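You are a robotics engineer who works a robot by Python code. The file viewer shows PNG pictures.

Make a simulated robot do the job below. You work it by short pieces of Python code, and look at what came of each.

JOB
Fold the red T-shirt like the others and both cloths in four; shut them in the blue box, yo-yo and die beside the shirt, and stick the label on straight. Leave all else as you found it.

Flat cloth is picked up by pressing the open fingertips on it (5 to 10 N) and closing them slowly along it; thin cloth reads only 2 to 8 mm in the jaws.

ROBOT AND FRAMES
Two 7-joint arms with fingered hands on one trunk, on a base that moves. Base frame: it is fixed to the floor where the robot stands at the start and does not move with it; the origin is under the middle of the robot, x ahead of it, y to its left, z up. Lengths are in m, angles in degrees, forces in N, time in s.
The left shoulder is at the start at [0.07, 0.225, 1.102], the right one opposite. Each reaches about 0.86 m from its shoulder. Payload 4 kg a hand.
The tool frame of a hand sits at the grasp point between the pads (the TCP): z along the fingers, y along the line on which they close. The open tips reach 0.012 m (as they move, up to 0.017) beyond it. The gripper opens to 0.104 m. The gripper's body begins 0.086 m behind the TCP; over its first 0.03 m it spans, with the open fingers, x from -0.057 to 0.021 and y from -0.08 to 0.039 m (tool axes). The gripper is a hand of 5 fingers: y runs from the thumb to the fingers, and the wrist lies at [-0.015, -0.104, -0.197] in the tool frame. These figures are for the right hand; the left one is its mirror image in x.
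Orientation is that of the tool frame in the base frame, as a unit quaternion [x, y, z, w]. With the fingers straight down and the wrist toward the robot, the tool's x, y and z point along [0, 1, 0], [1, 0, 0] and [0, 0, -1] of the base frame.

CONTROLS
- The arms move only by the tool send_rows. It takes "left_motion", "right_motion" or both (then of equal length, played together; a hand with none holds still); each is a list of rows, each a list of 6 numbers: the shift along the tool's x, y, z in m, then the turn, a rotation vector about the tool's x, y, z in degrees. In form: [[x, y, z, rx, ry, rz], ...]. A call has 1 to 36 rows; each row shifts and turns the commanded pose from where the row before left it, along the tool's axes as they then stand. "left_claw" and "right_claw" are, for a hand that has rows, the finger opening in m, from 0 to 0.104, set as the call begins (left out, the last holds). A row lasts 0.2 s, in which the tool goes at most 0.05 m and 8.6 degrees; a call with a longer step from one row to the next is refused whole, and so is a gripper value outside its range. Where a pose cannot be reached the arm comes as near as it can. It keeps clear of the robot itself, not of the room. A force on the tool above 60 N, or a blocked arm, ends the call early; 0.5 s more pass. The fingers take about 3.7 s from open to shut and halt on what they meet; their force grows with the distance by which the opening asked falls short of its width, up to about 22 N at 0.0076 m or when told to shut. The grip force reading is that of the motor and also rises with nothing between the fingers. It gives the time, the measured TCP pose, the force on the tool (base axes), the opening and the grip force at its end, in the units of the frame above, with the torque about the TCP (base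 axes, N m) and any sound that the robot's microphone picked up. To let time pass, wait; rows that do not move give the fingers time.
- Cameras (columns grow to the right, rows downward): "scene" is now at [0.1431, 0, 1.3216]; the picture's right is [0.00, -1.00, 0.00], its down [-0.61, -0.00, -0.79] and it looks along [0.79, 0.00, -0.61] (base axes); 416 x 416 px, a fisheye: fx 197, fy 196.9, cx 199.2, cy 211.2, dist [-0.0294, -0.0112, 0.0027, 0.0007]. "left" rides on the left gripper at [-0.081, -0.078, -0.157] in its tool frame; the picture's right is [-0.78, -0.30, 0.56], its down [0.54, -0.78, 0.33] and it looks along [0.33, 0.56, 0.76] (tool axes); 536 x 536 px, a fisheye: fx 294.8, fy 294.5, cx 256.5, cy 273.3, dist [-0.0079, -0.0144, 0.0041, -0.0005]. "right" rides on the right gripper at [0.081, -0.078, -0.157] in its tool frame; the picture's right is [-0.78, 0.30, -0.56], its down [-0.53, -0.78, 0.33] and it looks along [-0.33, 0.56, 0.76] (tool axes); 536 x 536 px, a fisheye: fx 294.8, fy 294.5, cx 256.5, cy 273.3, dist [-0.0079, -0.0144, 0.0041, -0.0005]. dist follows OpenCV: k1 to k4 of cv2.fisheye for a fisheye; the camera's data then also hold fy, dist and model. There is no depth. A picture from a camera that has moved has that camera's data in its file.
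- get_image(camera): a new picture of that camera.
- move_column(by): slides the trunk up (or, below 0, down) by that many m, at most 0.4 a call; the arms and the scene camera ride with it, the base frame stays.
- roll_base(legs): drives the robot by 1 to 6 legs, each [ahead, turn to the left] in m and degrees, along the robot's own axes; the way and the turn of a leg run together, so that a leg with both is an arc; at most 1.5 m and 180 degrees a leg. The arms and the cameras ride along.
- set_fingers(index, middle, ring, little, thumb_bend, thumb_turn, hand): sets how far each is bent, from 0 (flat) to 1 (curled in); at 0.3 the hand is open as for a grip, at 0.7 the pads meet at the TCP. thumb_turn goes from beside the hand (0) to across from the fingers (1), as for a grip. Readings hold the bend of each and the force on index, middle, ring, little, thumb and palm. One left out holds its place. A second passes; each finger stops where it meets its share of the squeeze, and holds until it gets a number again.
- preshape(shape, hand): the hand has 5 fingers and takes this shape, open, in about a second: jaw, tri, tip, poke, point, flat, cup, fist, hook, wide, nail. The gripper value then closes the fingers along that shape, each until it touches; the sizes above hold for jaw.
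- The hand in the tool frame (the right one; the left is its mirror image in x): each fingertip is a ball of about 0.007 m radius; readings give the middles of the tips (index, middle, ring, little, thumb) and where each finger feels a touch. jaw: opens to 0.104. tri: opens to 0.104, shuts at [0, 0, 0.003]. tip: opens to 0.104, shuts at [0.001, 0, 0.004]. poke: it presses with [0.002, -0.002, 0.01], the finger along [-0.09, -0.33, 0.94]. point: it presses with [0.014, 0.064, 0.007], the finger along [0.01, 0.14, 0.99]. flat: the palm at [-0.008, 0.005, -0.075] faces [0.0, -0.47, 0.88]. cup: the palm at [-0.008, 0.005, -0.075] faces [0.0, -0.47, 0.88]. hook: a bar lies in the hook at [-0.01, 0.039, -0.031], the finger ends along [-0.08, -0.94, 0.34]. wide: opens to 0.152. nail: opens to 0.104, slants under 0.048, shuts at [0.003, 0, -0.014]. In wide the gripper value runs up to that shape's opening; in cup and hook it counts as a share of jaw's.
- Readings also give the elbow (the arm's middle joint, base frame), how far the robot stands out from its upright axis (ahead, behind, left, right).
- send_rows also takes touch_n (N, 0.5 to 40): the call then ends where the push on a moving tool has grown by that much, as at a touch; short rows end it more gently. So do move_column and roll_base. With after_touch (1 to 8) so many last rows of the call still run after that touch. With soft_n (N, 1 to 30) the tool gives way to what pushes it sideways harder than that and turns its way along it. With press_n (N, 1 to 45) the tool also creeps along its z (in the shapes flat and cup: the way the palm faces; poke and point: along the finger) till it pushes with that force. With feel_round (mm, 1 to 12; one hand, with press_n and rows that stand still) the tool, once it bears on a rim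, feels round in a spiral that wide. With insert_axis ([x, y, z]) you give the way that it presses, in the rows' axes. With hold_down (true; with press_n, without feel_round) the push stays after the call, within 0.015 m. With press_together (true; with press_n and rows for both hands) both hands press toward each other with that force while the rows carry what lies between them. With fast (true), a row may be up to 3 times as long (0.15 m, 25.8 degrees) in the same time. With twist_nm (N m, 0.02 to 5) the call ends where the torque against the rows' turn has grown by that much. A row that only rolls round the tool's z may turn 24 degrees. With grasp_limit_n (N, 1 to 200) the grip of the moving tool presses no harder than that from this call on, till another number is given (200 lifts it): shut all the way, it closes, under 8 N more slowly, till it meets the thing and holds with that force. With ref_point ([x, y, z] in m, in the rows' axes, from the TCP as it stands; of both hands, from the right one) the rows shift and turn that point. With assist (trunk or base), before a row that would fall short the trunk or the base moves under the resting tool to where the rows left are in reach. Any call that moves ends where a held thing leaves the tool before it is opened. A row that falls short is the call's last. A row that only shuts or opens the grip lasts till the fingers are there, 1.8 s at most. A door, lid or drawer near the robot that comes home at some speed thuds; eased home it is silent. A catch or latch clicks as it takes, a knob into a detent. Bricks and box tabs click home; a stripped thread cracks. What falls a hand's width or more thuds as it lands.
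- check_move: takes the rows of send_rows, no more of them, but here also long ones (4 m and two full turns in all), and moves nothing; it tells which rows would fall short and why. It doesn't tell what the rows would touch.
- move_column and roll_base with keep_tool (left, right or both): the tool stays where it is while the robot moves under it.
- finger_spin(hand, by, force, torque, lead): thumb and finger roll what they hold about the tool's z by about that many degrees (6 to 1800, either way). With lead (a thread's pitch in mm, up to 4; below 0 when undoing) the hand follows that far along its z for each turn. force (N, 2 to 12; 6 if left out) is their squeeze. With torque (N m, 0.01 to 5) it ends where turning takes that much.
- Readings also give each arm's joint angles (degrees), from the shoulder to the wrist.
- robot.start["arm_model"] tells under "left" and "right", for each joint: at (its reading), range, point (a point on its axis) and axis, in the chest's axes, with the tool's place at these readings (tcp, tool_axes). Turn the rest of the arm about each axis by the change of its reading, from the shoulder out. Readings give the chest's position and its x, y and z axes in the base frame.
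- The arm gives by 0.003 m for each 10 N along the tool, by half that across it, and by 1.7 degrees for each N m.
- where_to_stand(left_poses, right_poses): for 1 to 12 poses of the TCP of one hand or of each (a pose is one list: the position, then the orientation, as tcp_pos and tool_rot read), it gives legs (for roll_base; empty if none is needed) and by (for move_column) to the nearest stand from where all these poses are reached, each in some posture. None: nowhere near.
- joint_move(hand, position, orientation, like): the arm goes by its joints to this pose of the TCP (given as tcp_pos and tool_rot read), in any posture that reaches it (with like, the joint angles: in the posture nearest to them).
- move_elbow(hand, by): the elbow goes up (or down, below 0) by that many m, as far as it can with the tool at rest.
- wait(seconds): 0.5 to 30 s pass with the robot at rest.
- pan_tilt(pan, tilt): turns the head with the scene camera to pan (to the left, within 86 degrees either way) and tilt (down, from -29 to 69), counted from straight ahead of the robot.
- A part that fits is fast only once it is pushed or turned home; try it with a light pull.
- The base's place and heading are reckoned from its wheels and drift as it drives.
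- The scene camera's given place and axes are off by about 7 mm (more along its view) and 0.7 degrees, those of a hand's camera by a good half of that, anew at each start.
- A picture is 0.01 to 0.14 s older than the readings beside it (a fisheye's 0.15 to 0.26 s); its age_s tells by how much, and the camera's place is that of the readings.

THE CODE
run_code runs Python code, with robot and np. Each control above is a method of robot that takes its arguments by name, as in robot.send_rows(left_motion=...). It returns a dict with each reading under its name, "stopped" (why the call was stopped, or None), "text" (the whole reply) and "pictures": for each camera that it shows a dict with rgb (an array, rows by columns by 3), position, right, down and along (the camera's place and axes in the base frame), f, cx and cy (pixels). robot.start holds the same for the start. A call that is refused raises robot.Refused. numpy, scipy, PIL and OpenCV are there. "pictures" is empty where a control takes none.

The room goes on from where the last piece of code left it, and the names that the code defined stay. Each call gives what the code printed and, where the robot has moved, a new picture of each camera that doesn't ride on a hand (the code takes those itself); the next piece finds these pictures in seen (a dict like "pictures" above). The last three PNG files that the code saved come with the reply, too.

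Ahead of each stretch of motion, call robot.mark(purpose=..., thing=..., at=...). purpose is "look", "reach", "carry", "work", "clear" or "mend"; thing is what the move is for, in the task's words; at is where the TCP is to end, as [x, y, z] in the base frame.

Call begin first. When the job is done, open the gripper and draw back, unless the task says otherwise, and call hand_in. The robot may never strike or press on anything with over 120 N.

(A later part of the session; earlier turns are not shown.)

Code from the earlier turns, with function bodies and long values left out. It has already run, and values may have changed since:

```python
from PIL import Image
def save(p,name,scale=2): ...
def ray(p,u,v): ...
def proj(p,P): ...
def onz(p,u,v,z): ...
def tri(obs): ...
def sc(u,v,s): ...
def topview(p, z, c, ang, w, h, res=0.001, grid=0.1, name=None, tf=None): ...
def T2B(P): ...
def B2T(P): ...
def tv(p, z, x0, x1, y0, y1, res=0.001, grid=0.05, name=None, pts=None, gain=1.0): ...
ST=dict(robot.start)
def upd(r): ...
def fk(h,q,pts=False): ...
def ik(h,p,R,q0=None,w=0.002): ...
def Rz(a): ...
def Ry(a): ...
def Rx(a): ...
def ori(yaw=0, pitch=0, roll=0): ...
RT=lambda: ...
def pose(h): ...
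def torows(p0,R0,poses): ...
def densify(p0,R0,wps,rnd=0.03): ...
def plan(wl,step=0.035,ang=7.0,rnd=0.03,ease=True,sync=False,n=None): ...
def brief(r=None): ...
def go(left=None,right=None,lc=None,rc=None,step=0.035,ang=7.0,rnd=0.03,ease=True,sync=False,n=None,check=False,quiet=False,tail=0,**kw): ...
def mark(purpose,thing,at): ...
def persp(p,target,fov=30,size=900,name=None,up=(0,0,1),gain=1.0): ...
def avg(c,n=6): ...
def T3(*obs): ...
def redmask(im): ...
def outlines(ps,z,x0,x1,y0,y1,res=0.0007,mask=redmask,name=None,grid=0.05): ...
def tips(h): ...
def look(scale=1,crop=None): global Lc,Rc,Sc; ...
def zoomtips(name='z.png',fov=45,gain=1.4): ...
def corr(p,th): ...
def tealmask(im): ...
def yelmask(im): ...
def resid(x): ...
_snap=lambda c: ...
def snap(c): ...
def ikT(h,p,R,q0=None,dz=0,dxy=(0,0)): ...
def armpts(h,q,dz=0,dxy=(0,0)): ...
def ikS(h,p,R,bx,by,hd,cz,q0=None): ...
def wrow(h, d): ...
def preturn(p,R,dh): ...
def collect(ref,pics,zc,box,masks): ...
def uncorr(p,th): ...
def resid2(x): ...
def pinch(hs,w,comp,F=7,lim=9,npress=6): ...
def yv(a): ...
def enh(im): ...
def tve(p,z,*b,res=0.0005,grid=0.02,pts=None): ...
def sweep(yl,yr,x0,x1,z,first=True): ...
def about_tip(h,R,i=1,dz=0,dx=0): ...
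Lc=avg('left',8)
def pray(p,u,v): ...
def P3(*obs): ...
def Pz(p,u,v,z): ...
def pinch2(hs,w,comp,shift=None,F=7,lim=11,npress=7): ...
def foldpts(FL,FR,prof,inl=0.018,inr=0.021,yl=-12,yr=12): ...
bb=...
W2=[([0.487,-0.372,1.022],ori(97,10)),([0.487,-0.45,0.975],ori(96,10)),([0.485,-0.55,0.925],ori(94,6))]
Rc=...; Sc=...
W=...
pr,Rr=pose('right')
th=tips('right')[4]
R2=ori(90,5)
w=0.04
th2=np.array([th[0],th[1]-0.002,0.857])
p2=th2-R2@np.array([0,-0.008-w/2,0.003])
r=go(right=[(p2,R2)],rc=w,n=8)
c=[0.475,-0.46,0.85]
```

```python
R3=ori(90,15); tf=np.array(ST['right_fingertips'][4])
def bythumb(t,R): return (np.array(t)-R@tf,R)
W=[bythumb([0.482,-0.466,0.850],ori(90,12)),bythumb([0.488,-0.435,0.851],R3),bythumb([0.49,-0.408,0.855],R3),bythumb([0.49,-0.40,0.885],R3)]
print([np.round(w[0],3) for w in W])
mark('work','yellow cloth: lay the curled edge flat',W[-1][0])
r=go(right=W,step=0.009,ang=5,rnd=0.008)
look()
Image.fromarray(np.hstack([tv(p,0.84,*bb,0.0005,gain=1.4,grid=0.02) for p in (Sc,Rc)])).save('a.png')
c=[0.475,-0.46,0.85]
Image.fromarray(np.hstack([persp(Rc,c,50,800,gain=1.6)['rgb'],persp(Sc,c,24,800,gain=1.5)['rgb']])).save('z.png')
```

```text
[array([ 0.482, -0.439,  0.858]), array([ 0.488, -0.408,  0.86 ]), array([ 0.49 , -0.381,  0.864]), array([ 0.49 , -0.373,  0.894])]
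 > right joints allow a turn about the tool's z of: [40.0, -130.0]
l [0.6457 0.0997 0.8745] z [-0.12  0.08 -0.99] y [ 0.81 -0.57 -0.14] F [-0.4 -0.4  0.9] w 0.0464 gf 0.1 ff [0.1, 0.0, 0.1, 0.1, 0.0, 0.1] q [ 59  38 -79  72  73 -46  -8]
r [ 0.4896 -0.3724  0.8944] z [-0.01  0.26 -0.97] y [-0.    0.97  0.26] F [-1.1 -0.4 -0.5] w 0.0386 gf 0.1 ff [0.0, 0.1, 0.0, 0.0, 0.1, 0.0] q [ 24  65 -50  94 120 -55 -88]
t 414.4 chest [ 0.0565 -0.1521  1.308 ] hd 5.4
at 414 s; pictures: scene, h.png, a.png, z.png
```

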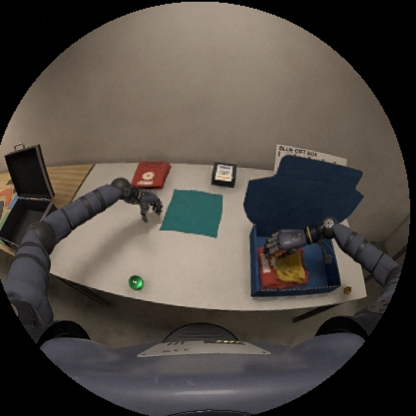

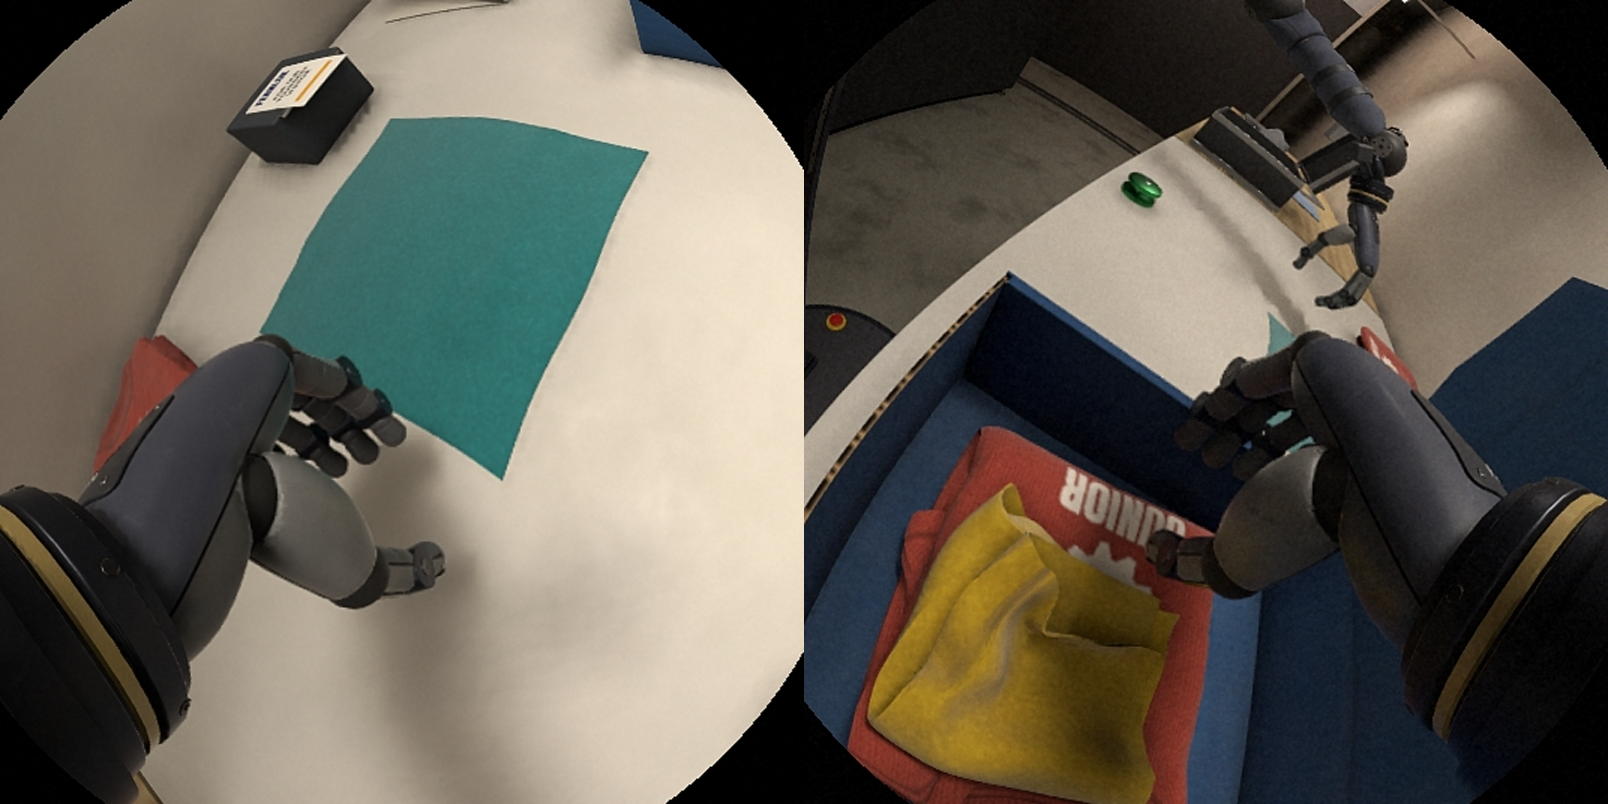

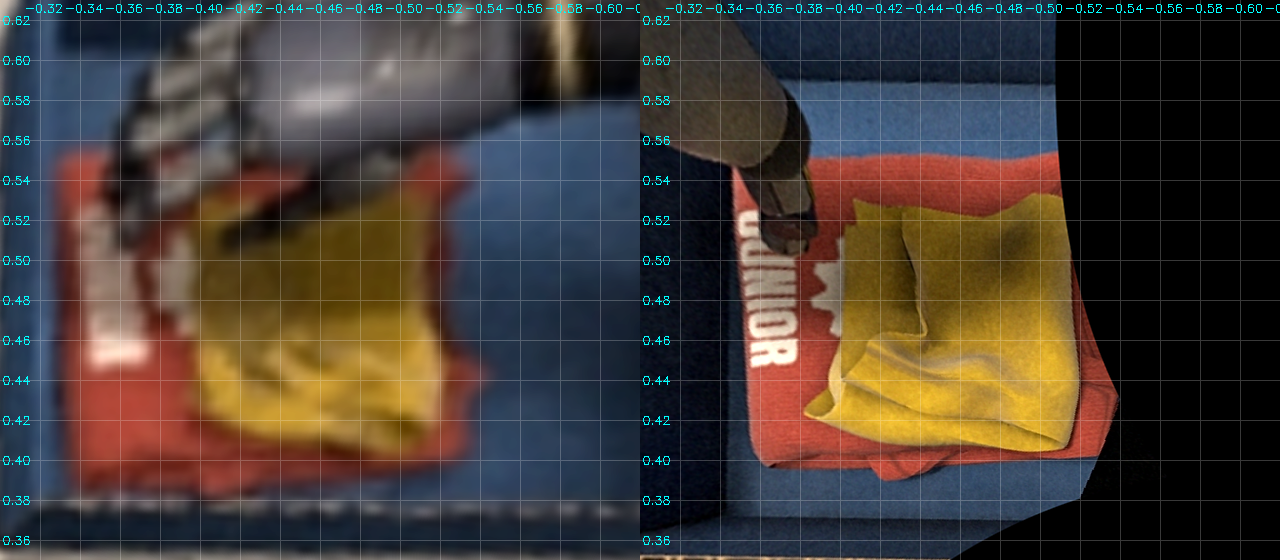

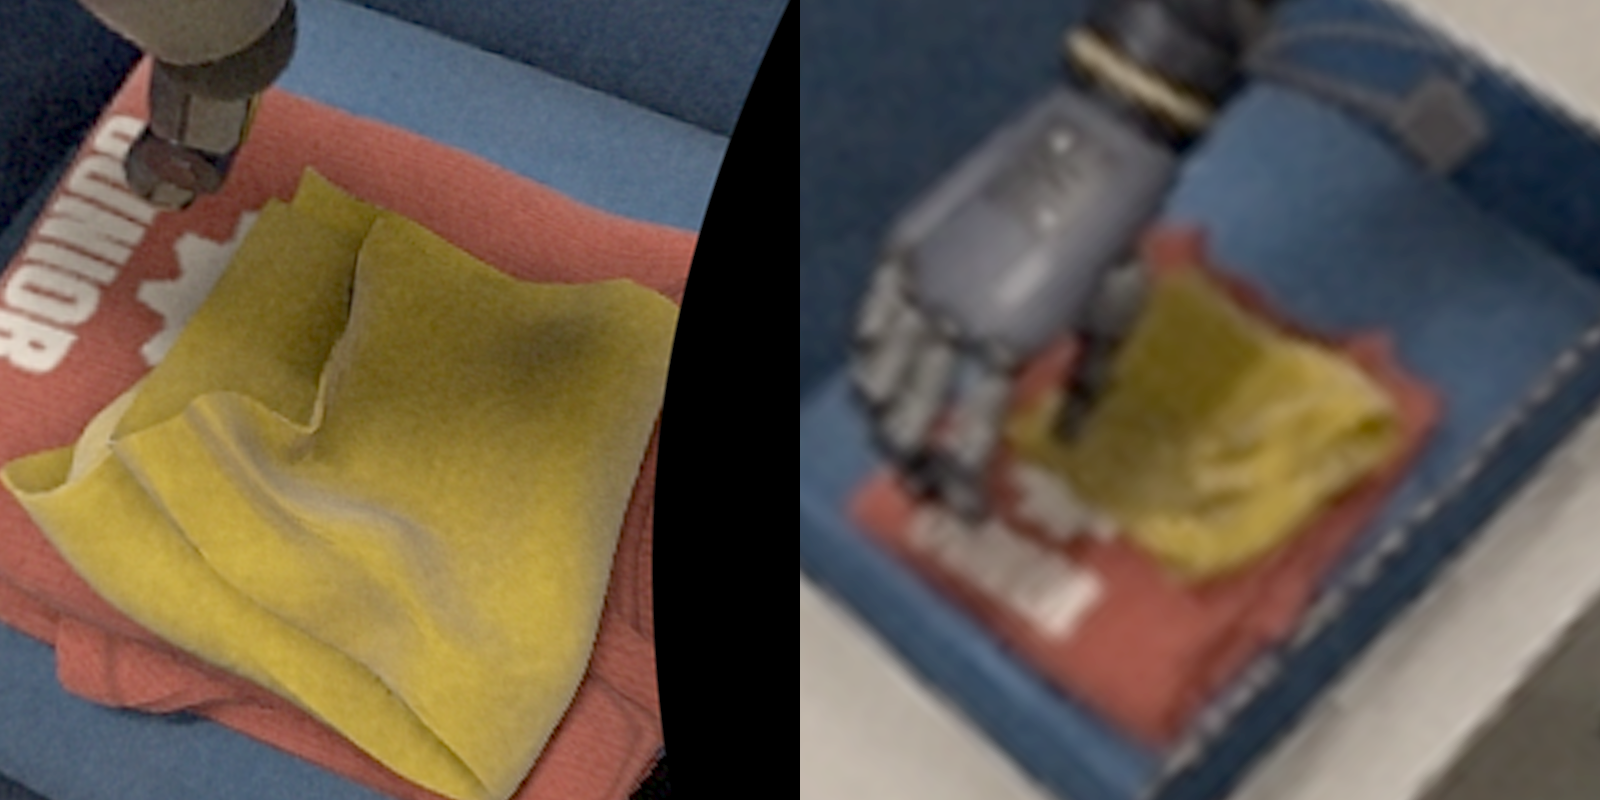

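```python
R4=ori(90,-12); ff=np.array(ST['right_fingertips'][1])
def byfing(t,R): return (np.array(t)-R@ff,R)
W=[byfing([0.498,-0.42,0.895],ori(90,0)),byfing([0.498,-0.485,0.875],R4),byfing([0.498,-0.487,0.843],R4),byfing([0.498,-0.47,0.839],R4),byfing([0.498,-0.412,0.839],R4),byfing([0.498,-0.40,0.87],R4),byfing([0.495,-0.37,0.925],ori(80,-5))]
print([np.round(w[0],3) for w in W])
r=go(right=W,check=True)
if 'every row' in r['text']:
    mark('work','yellow cloth: smooth it',W[-3][0])
    r=go(right=W,step=0.012,ang=5,rnd=0.008)
    look()
    Image.fromarray(np.hstack([tv(p,0.836,*bb,0.0005,gain=1.4,grid=0.02) for p in (Sc,Rc)])).save('a.png')
    c=[0.475,-0.46,0.84]
    Image.fromarray(np.hstack([persp(Rc,c,45,800,gain=1.6)['rgb'],persp(Sc,c,24,800,gain=1.5)['rgb']])).save('z.png')
```

```text
[array([ 0.487, -0.447,  0.899]), array([ 0.487, -0.511,  0.884]), array([ 0.487, -0.513,  0.852]), array([ 0.487, -0.496,  0.848]), array([ 0.487, -0.438,  0.848]), array([ 0.487, -0.426,  0.879]), array([ 0.479, -0.394,  0.931])]
12 rows: every row is in reach
right fingertips at the last pose, as now bent (base frame): [[0.599, 0.068, 0.925], [0.613, 0.077, 0.925], [0.626, 0.088, 0.929], [0.637, 0.097, 0.941], [0.634, 0.026, 0.93]]
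 > right joints allow a turn about the tool's z of: [130.0, -170.0]
l [0.6457 0.0997 0.8744] z [-0.12  0.08 -0.99] y [ 0.81 -0.57 -0.14] F [0.1 0.1 0.5] w 0.0464 gf 0.1 ff [0.0, 0.0, 0.0, 0.0, 0.0, 0.1] q [ 59  38 -79  72  73 -46  -8]
r [ 0.4797 -0.3946  0.9307] z [-0.01 -0.08 -1.  ] y [ 0.17  0.98 -0.08] F [-0.7 -0.2 -0.5] w 0.0383 gf 0.0 ff [0.0, 0.0, 0.0, 0.0, 0.0, 0.0] q [ 30  72 -53 112  91 -53 -48]
t 420.8 chest [ 0.0567 -0.1521  1.3086] hd 5.4
at 421 s; pictures: scene, h.png, a.png, z.png
```

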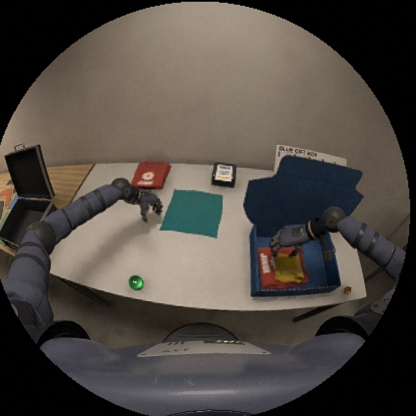

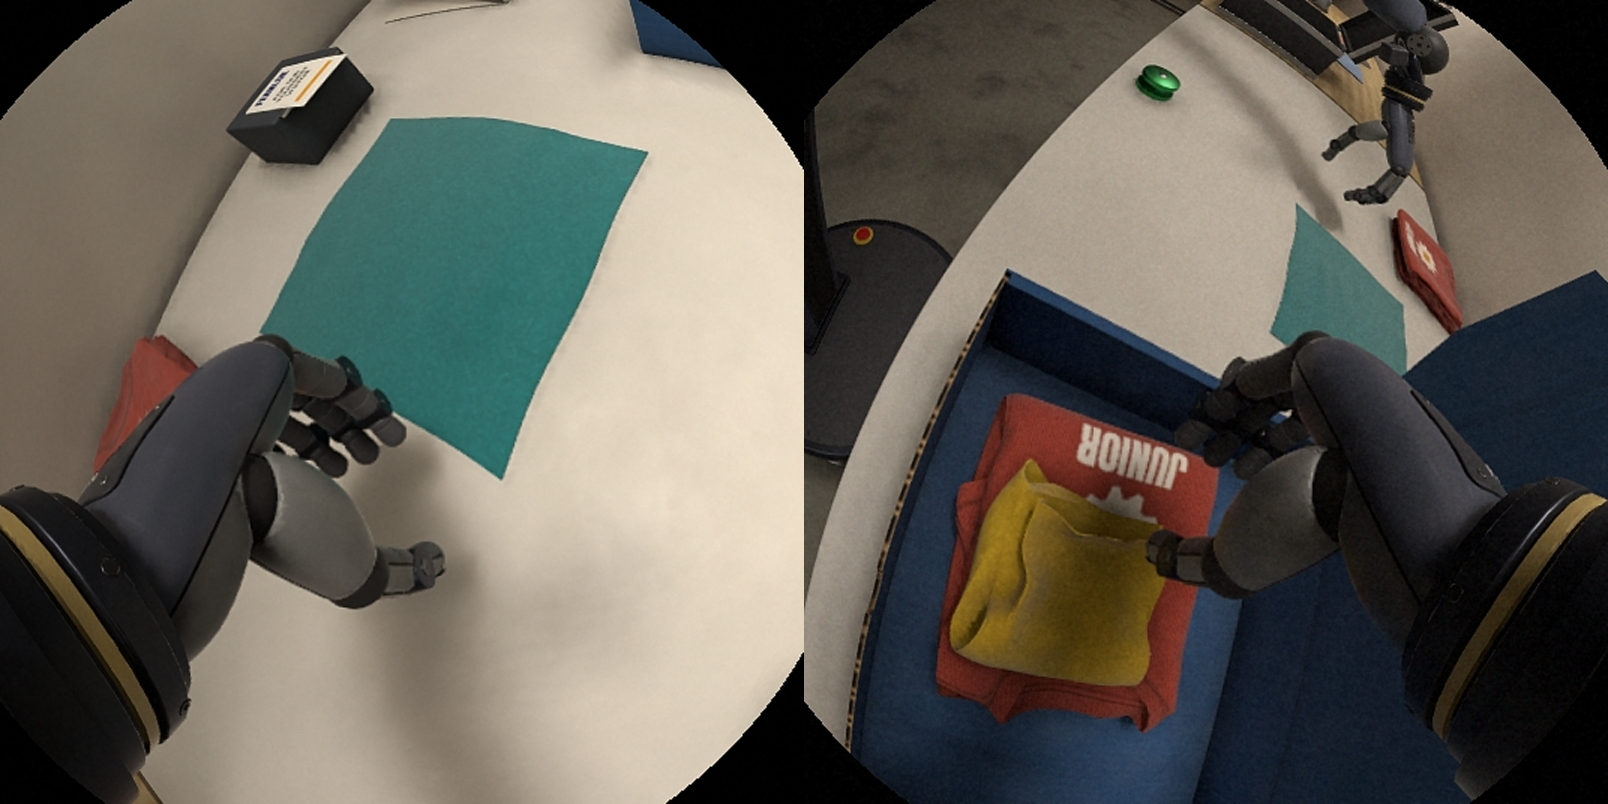

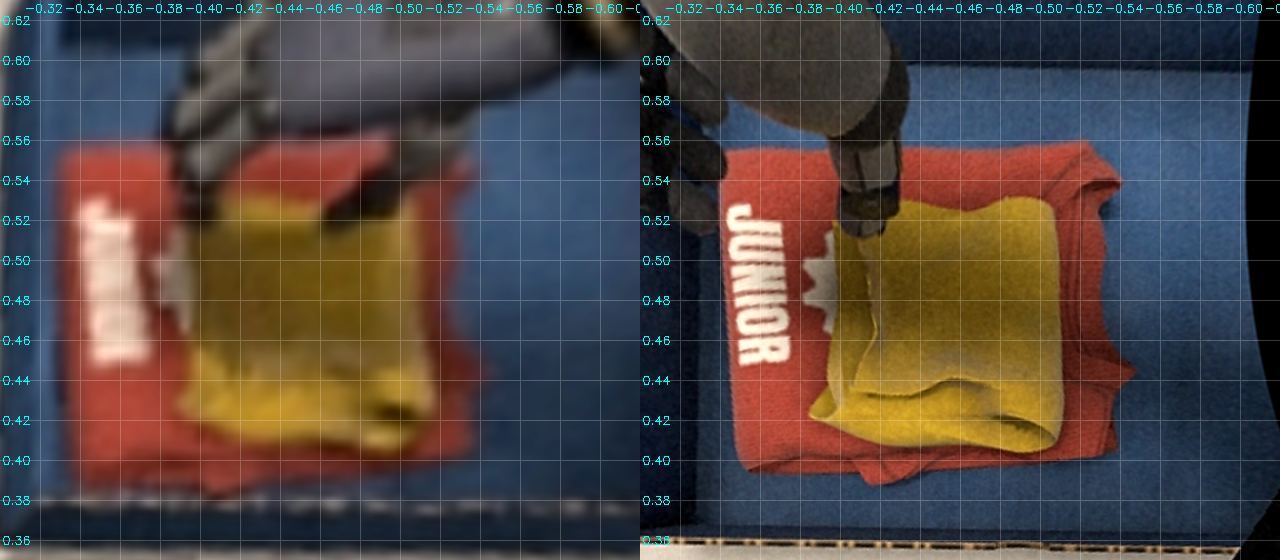

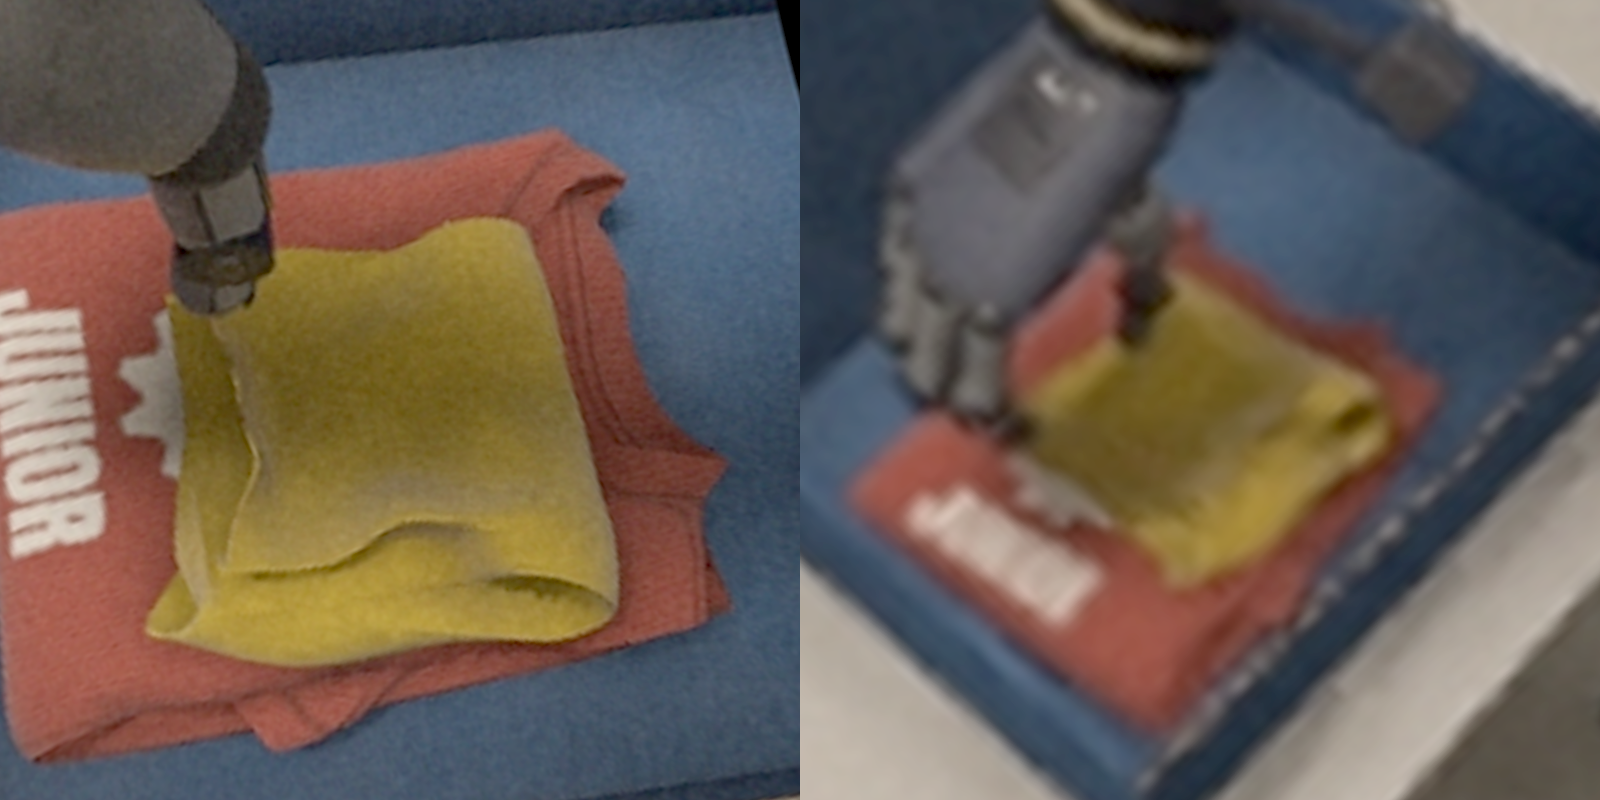

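```python
Wr=[([0.49,-0.27,0.935],ori(55,0)),([0.545,-0.16,0.90],ori(25,1.5)),([0.63,-0.142,0.85],ori(10,1.5)),([0.633,-0.142,0.824],ori(10,1.5))]
Wl=[([0.647,0.06,0.86],ori(-18,0)),([0.647,0.051,0.824],ori(-16,1.5))]
r=go(left=Wl,right=Wr,check=True)
if 'every row' in r['text']:
    mark('reach','teal cloth: near corners',[0.633,-0.142,0.813])
    r=go(left=Wl,right=Wr,step=0.028,rnd=0.03,lc=0.046,rc=0.046)
    look()
    print(tips('left')[[0,1,4]],tips('right')[[0,1,4]])
    pts=np.r_[tips('left')[[0,1,4]],tips('right')[[0,1,4]]]
    Image.fromarray(np.vstack([tv(p,0.802,0.57,0.72,-0.22,0.12,0.0003,grid=0.02,gain=1.3,pts=pts) for p in (Lc,Rc)])).save('a.png')
```

```text
14 rows: every row is in reach
left fingertips at the last pose, as now bent (base frame): [[0.46, 0.496, 0.821], [0.452, 0.511, 0.821], [0.444, 0.525, 0.825], [0.439, 0.54, 0.838], [0.401, 0.471, 0.821]]
right fingertips at the last pose, as now bent (base frame): [[0.566, 0.363, 0.821], [0.58, 0.352, 0.821], [0.594, 0.343, 0.826], [0.606, 0.335, 0.838], [0.538, 0.315, 0.821]]
 > left joints allow a turn about the tool's z of: [20.0, -120.0]
 > right joints allow a turn about the tool's z of: [70.0, -110.0]
l [0.6471 0.0515 0.8249] z [ 0.02 -0.01 -1.  ] y [ 0.96 -0.28  0.02] F [1.  1.2 3. ] w 0.0455 gf 0.0 ff [0.0, 0.0, 0.0, 0.0, 0.1, 0.0] q [ 48  33 -75  76  37 -39  34]
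r [ 0.6332 -0.1423  0.8247] z [ 0.03  0.   -1.  ] y [0.98 0.18 0.03] F [-0.6 -0.9  0.1] w 0.0441 gf 0.0 ff [0.0, 0.0, 0.0, 0.0, 0.0, 0.0] q [ 31  14 -54  80   4 -62  50]
t 424.5 chest [ 0.0565 -0.1518  1.3085] hd 5.4
[[0.6742 0.0369 0.8205]
 [0.6792 0.0541 0.8208]
 [0.6171 0.0602 0.8205]] [[ 0.6618 -0.1309  0.8209]
 [ 0.6648 -0.1478  0.8214]
 [ 0.6024 -0.1478  0.8207]]
at 424 s; pictures: scene, h.png, a.png
```

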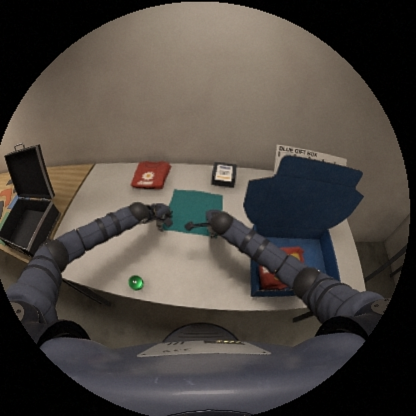

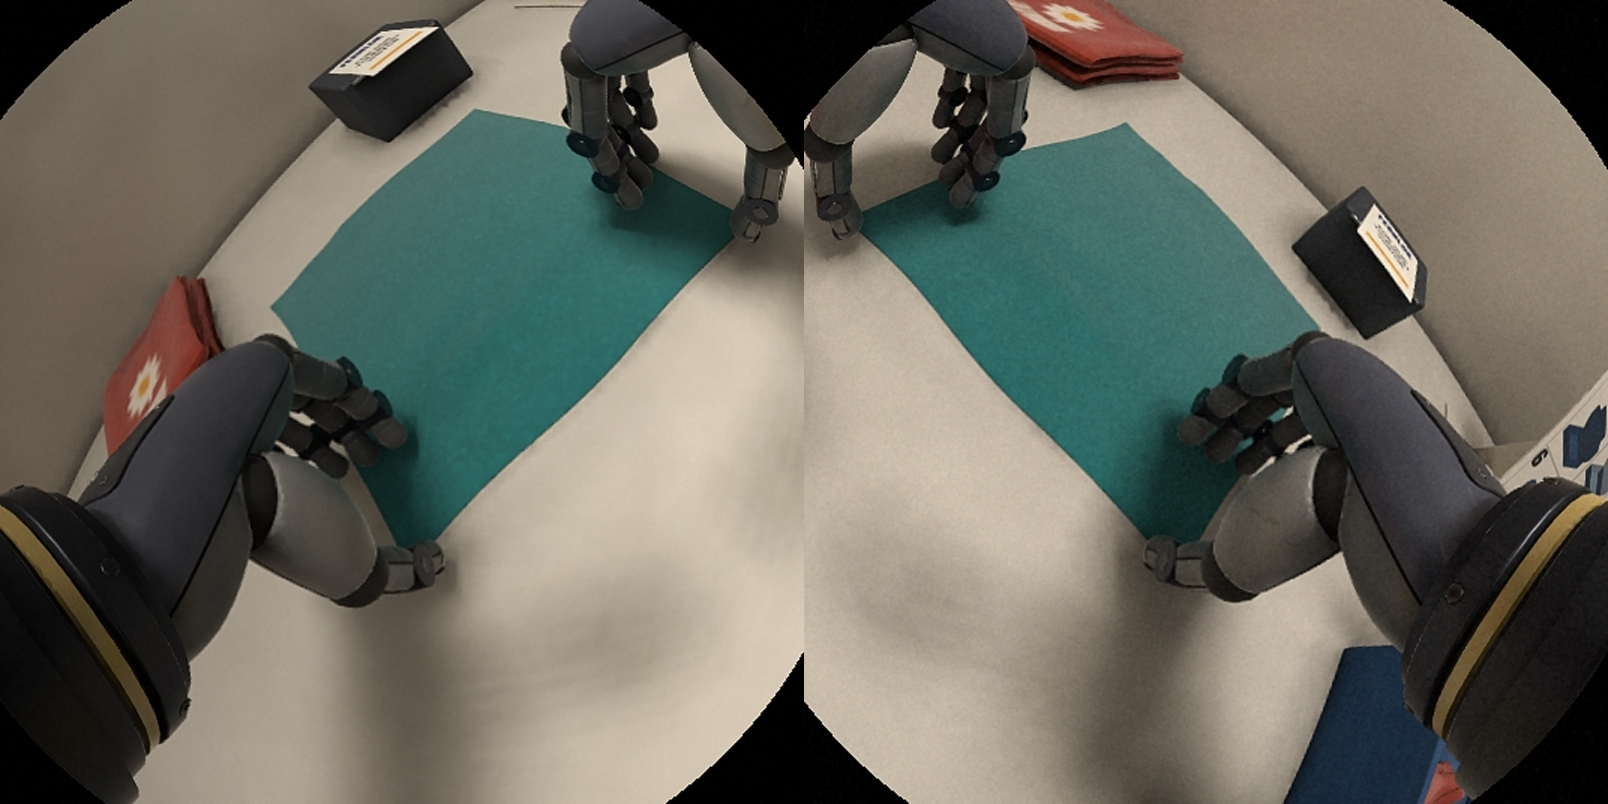

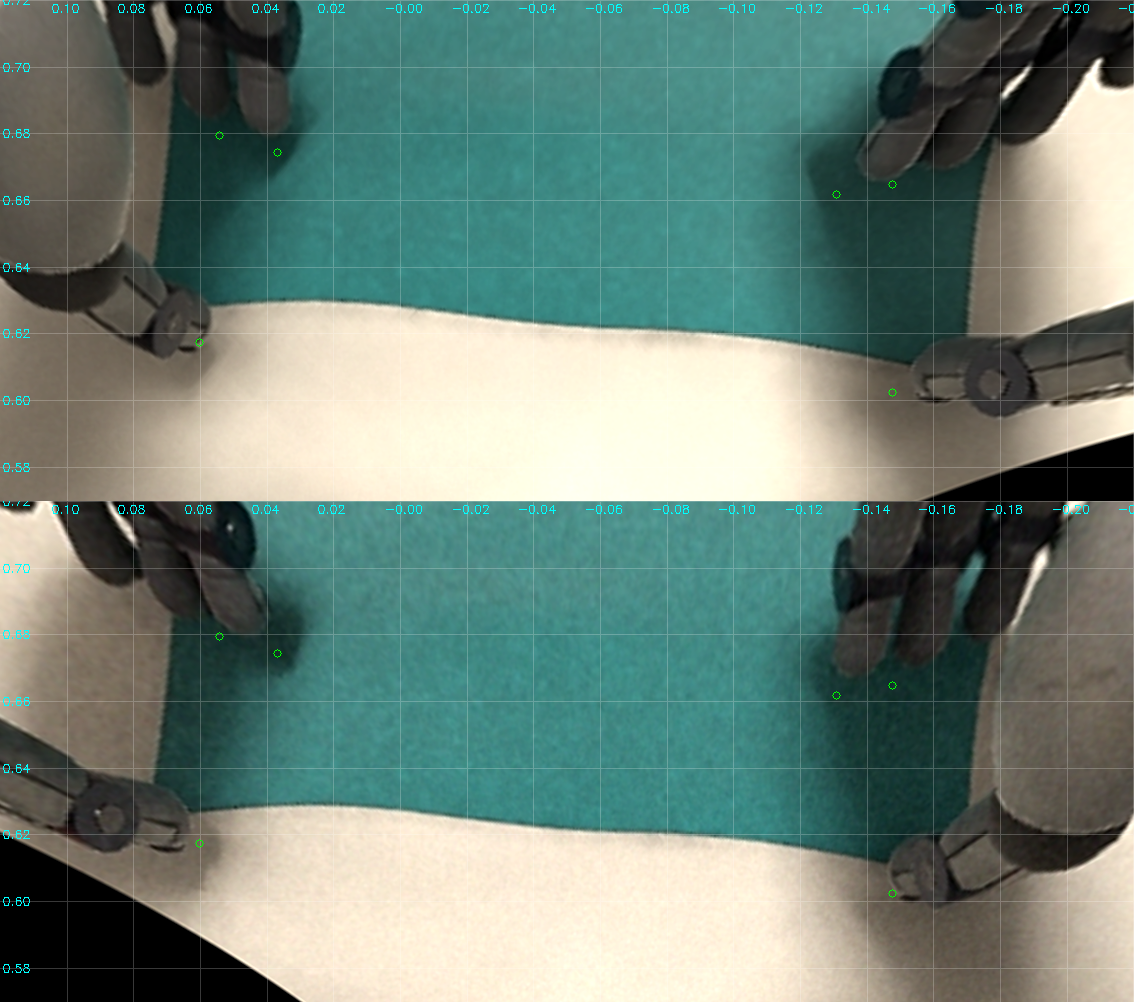

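```python
pinch2(['left','right'],0.046,{'left':[0.0115,-0.003,0],'right':[0.012,0.002,0]},shift={'left':[0.0015,0,-0.006],'right':[0.001,-0.004,-0.006]},F=8,lim=11,npress=7)
look(); zoomtips()
```

```text
left pressed [0.6483 0.0506 0.8131] [-0.7, 0.2, 5.2] [[0.6754, 0.036, 0.8087], [0.6805, 0.0532, 0.8091], [0.6173, 0.0604, 0.8093]]
right pressed [ 0.6348 -0.1471  0.8123] [0.2, -0.2, 6.3] [[0.6634, -0.1357, 0.8084], [0.6664, -0.1525, 0.8089], [0.6048, -0.1532, 0.8083]]
 > left_mean force: [-0.38, -2.2, 7.87]
 > left_touch: [-, -, -, -, [-0.002, -0.014, 0.0132]]
 > right_mean force: [-1.85, 2.48, 6.3]
 > left joints allow a turn about the tool's z of: [10.0, -110.0]
 > right joints allow a turn about the tool's z of: [60.0, -100.0]
l [0.66   0.0457 0.8136] z [ 0.03 -0.01 -1.  ] y [ 0.96 -0.28  0.03] F [-1.5 -1.9  7.4] w 0.0 gf 11.4 ff [0.0, 0.0, 0.0, 0.0, 1.6, 0.0] q [ 48  30 -75  70  38 -36  32]
r [ 0.6464 -0.1434  0.813 ] z [ 0.04  0.01 -1.  ] y [0.98 0.18 0.04] F [0.9 1.9 7.1] w 0.0 gf 10.7 ff [0.1, 0.0, 0.0, 0.0, 0.1, 0.0] q [ 32  13 -54  75   4 -58  49]
t 429.0 chest [ 0.0542 -0.1523  1.3086] hd 5.4
left [[-0.0053, 0.0029, 0.0042], [0.0106, 0.0006, 0.0053], [0.0009, -0.01, 0.0034]]
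right [[0.0061, 0.0028, 0.0038], [-0.0098, 0.0007, 0.0061], [0.0005, -0.0071, 0.0017]]
at 429 s; pictures: scene, h.png, z.png
```

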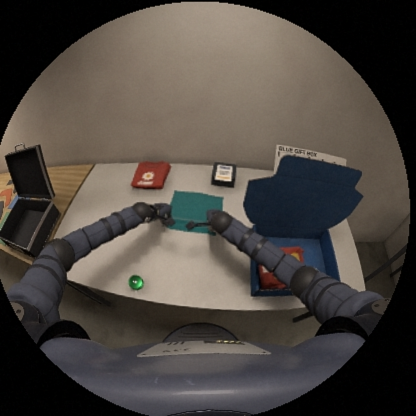

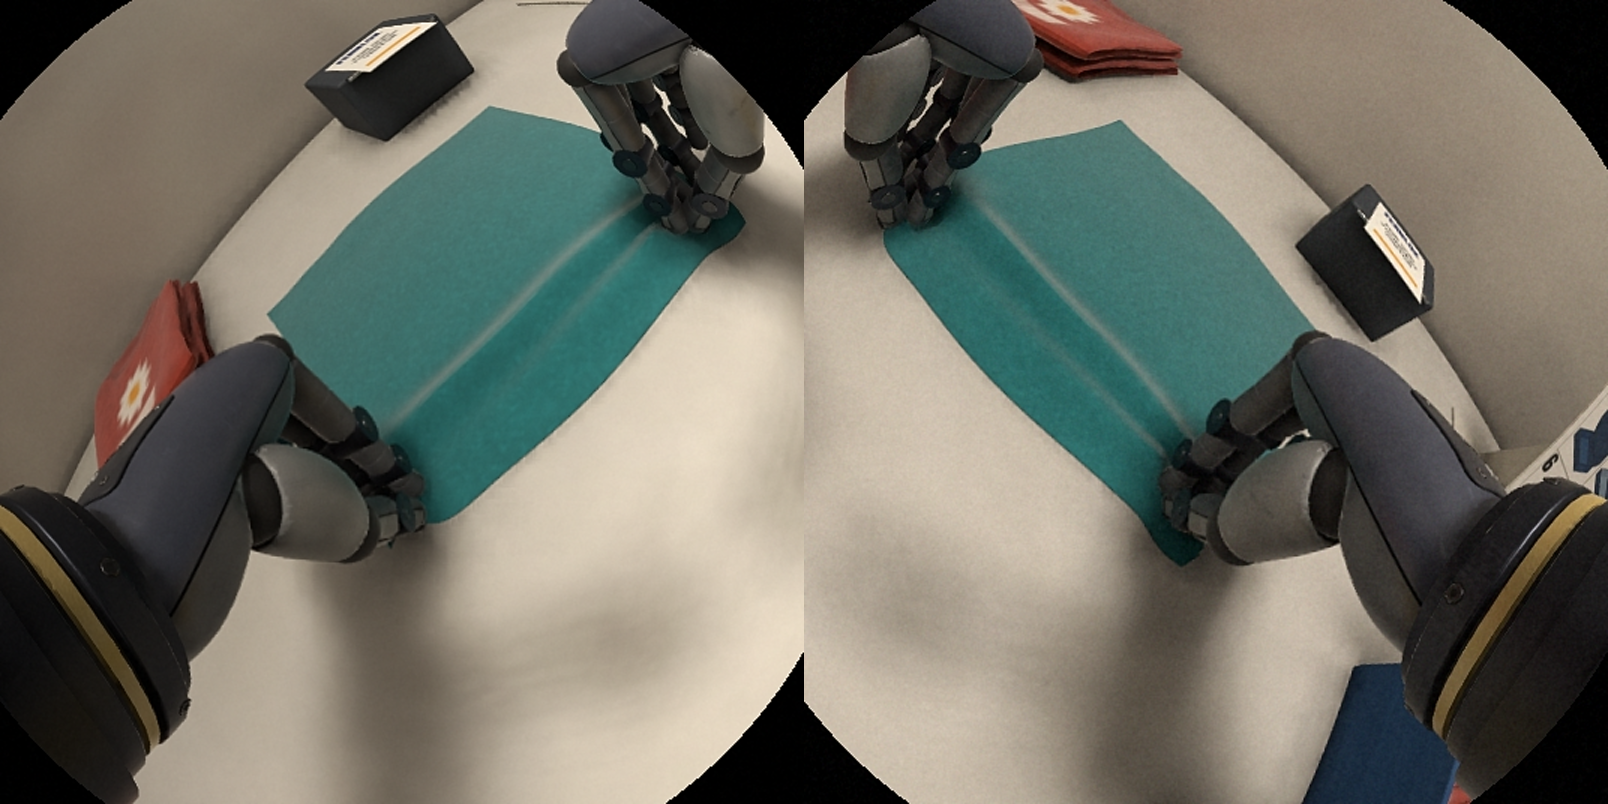

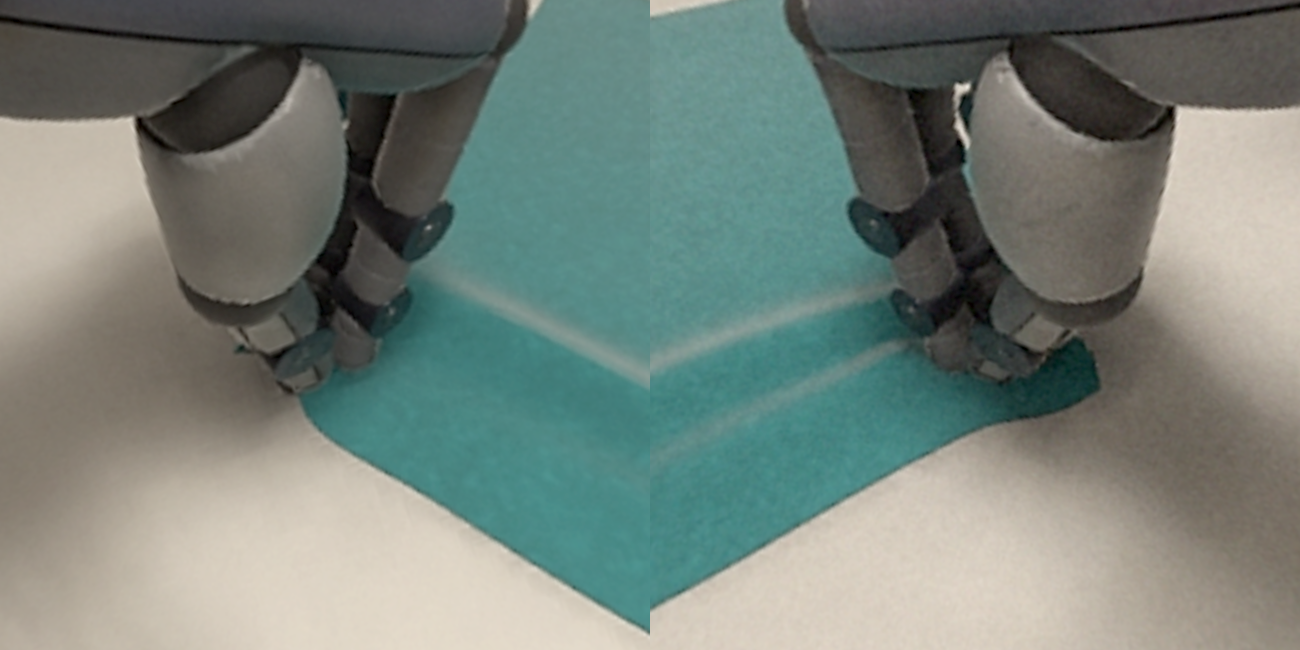

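```python
pl,Rl=pose('left'); pr,Rr=pose('right')
mark('work','teal cloth: first fold',[0.44,-0.045,0.92])
r=go(left=[(pl+[-0.012,0,0.03],None)],right=[(pr+[-0.012,0,0.03],None)],step=0.012,sync=True)
for h in('left','right'): print(np.array(ST[h+'_fingertips'])[[0,1,4]].tolist())
look(); zoomtips()
```

```text
> left joints allow a turn about the tool's z of: [20.0, -120.0]
 > right joints allow a turn about the tool's z of: [70.0, -120.0]
l [0.6483 0.0476 0.8392] z [ 0.03 -0.01 -1.  ] y [ 0.96 -0.28  0.03] F [ 1.7  0.7 -0.4] w 0.0 gf 10.9 ff [0.1, 0.0, 0.0, 0.0, 0.1, 0.0] q [ 48  34 -74  78  36 -41  35]
r [ 0.635  -0.1451  0.8378] z [ 0.03  0.   -1.  ] y [0.98 0.18 0.03] F [-0.7 -0.3  0.7] w 0.0 gf 3.1 ff [0.1, 0.0, 0.0, 0.0, 0.1, 0.1] q [ 31  14 -53  82   5 -64  49]
t 430.5 chest [ 0.0565 -0.152   1.3084] hd 5.4
[[-0.0053, 0.0029, 0.0042], [0.0106, 0.0006, 0.0053], [0.0011, -0.0092, 0.0037]]
[[0.0056, 0.0023, 0.004], [-0.0107, 0.0015, 0.0026], [-0.0015, -0.0068, 0.0013]]
at 430 s; pictures: scene, h.png, z.png
```

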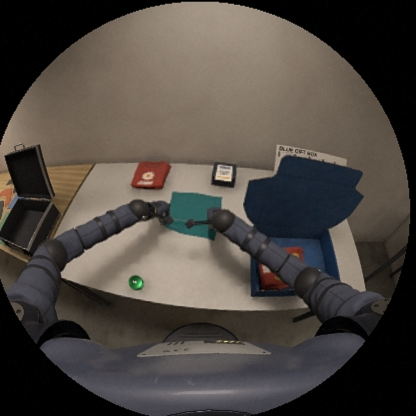

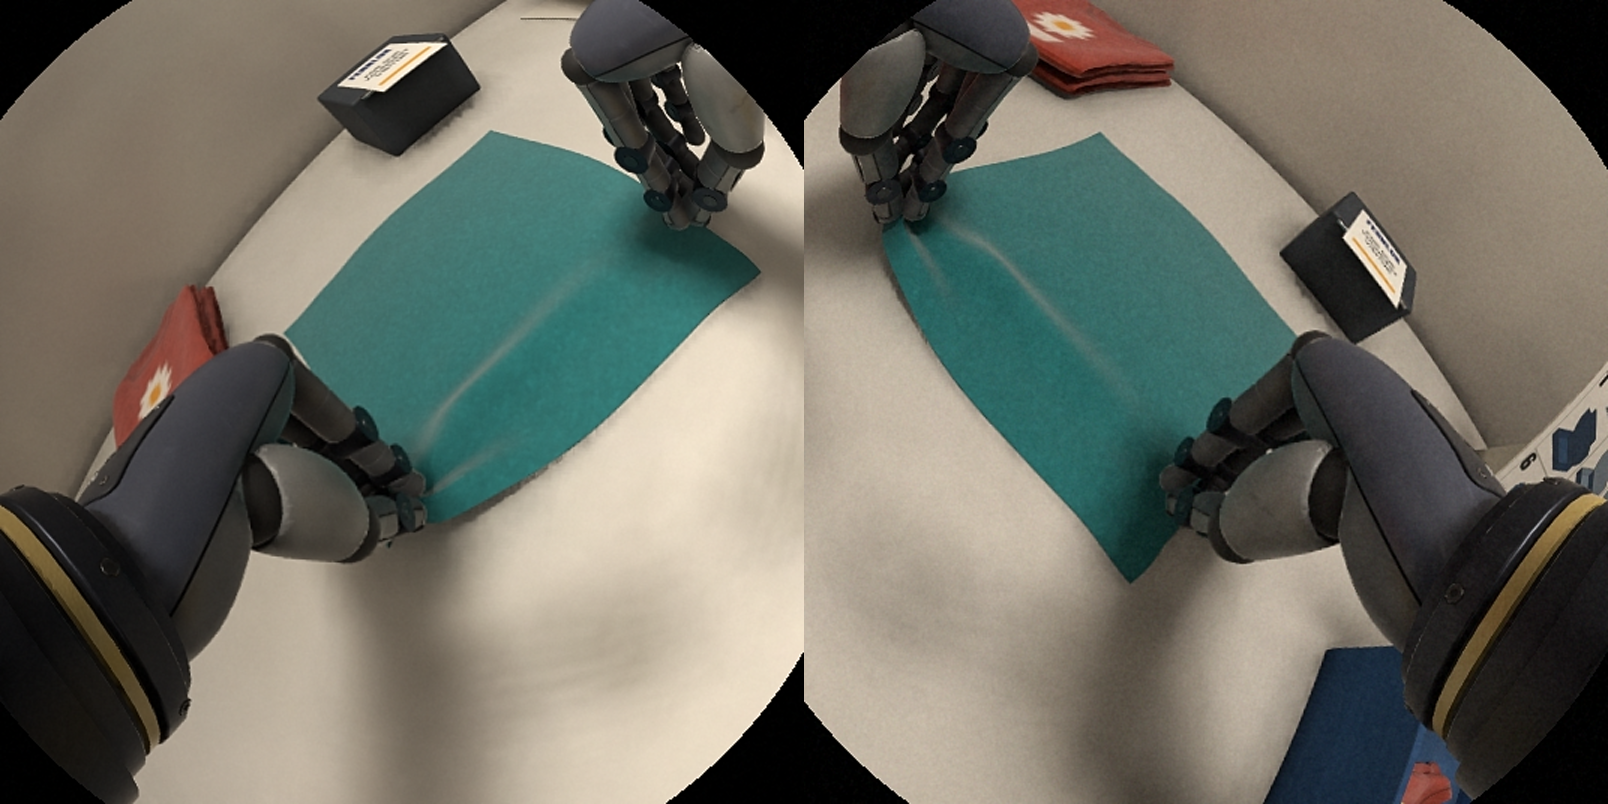

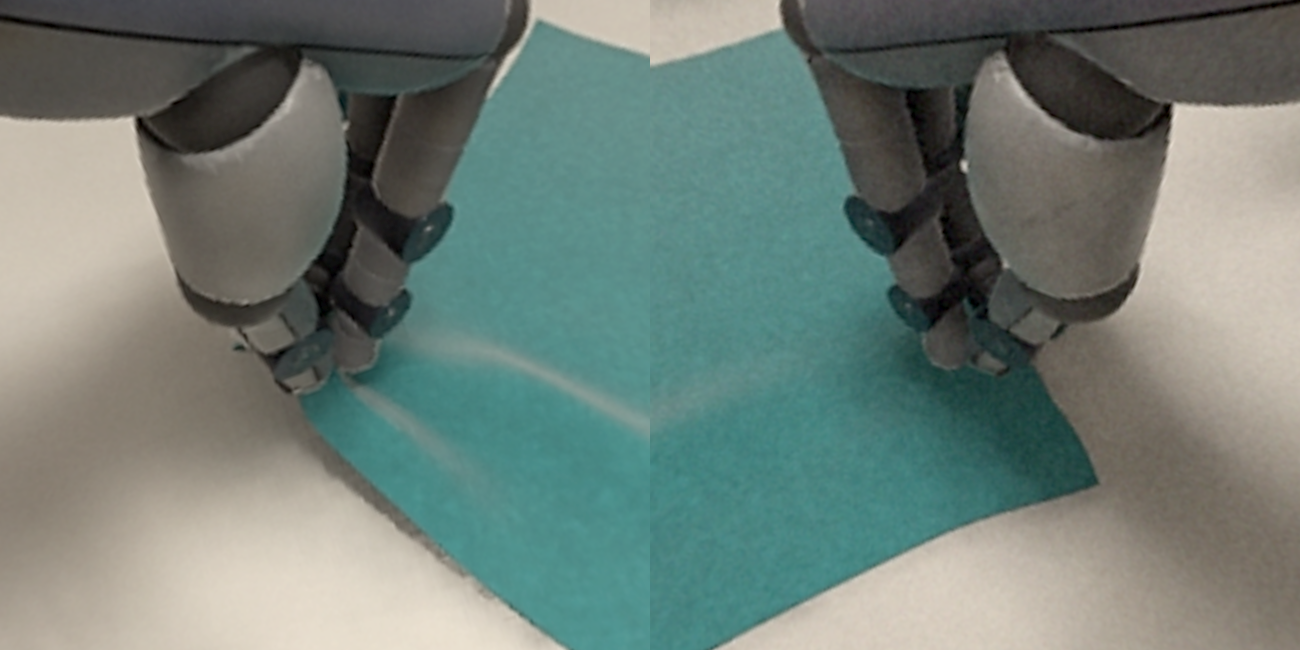

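```python
im=tv(Rc,0.802,0.55,0.70,-0.22,-0.07,0.0003,grid=0.02,gain=1.3)
c=onz(Rc,*sc(1131-804,583,1.5),0.802); c=B2T(c); print(c)
mark('mend','teal cloth: regrip the right corner',[c[0]+0.029,c[1]+0.026,0.813])
r=go(right=[([c[0]+0.029,c[1]+0.026,0.826],ori(8,0.8))],rc=0.052,n=9)
look(); print(tips('right')[[0,1,4]])
Image.fromarray(np.hstack([im]+[tv(p,0.802,0.55,0.70,-0.22,-0.07,0.0003,grid=0.02,gain=1.3,pts=tips('right')[[0,1,4]]) for p in (Lc,Rc)])).save('a.png')
```

```text
[ 0.5953 -0.1581  0.802 ]
 > right joints allow a turn about the tool's z of: [60.0, -120.0]
l [0.6485 0.0473 0.8393] z [ 0.03 -0.01 -1.  ] y [ 0.96 -0.28  0.03] F [ 1.8  0.7 -0.2] w 0.0 gf 11.2 ff [0.1, 0.1, 0.0, 0.0, 0.0, 0.0] q [ 48  34 -74  78  37 -41  35]
r [ 0.624  -0.1313  0.8257] z [ 0.01  0.   -1.  ] y [0.99 0.14 0.01] F [-0.9  0.2  0.9] w 0.0513 gf 0.0 ff [0.0, 0.1, 0.0, 0.0, 0.0, 0.0] q [ 30  12 -53  81   2 -66  51]
t 432.6 chest [ 0.0565 -0.1519  1.3085] hd 5.4
[[ 0.6563 -0.1208  0.8217]
 [ 0.6584 -0.1369  0.8219]
 [ 0.5909 -0.1362  0.8224]]
at 433 s; pictures: scene, h.png, a.png
```

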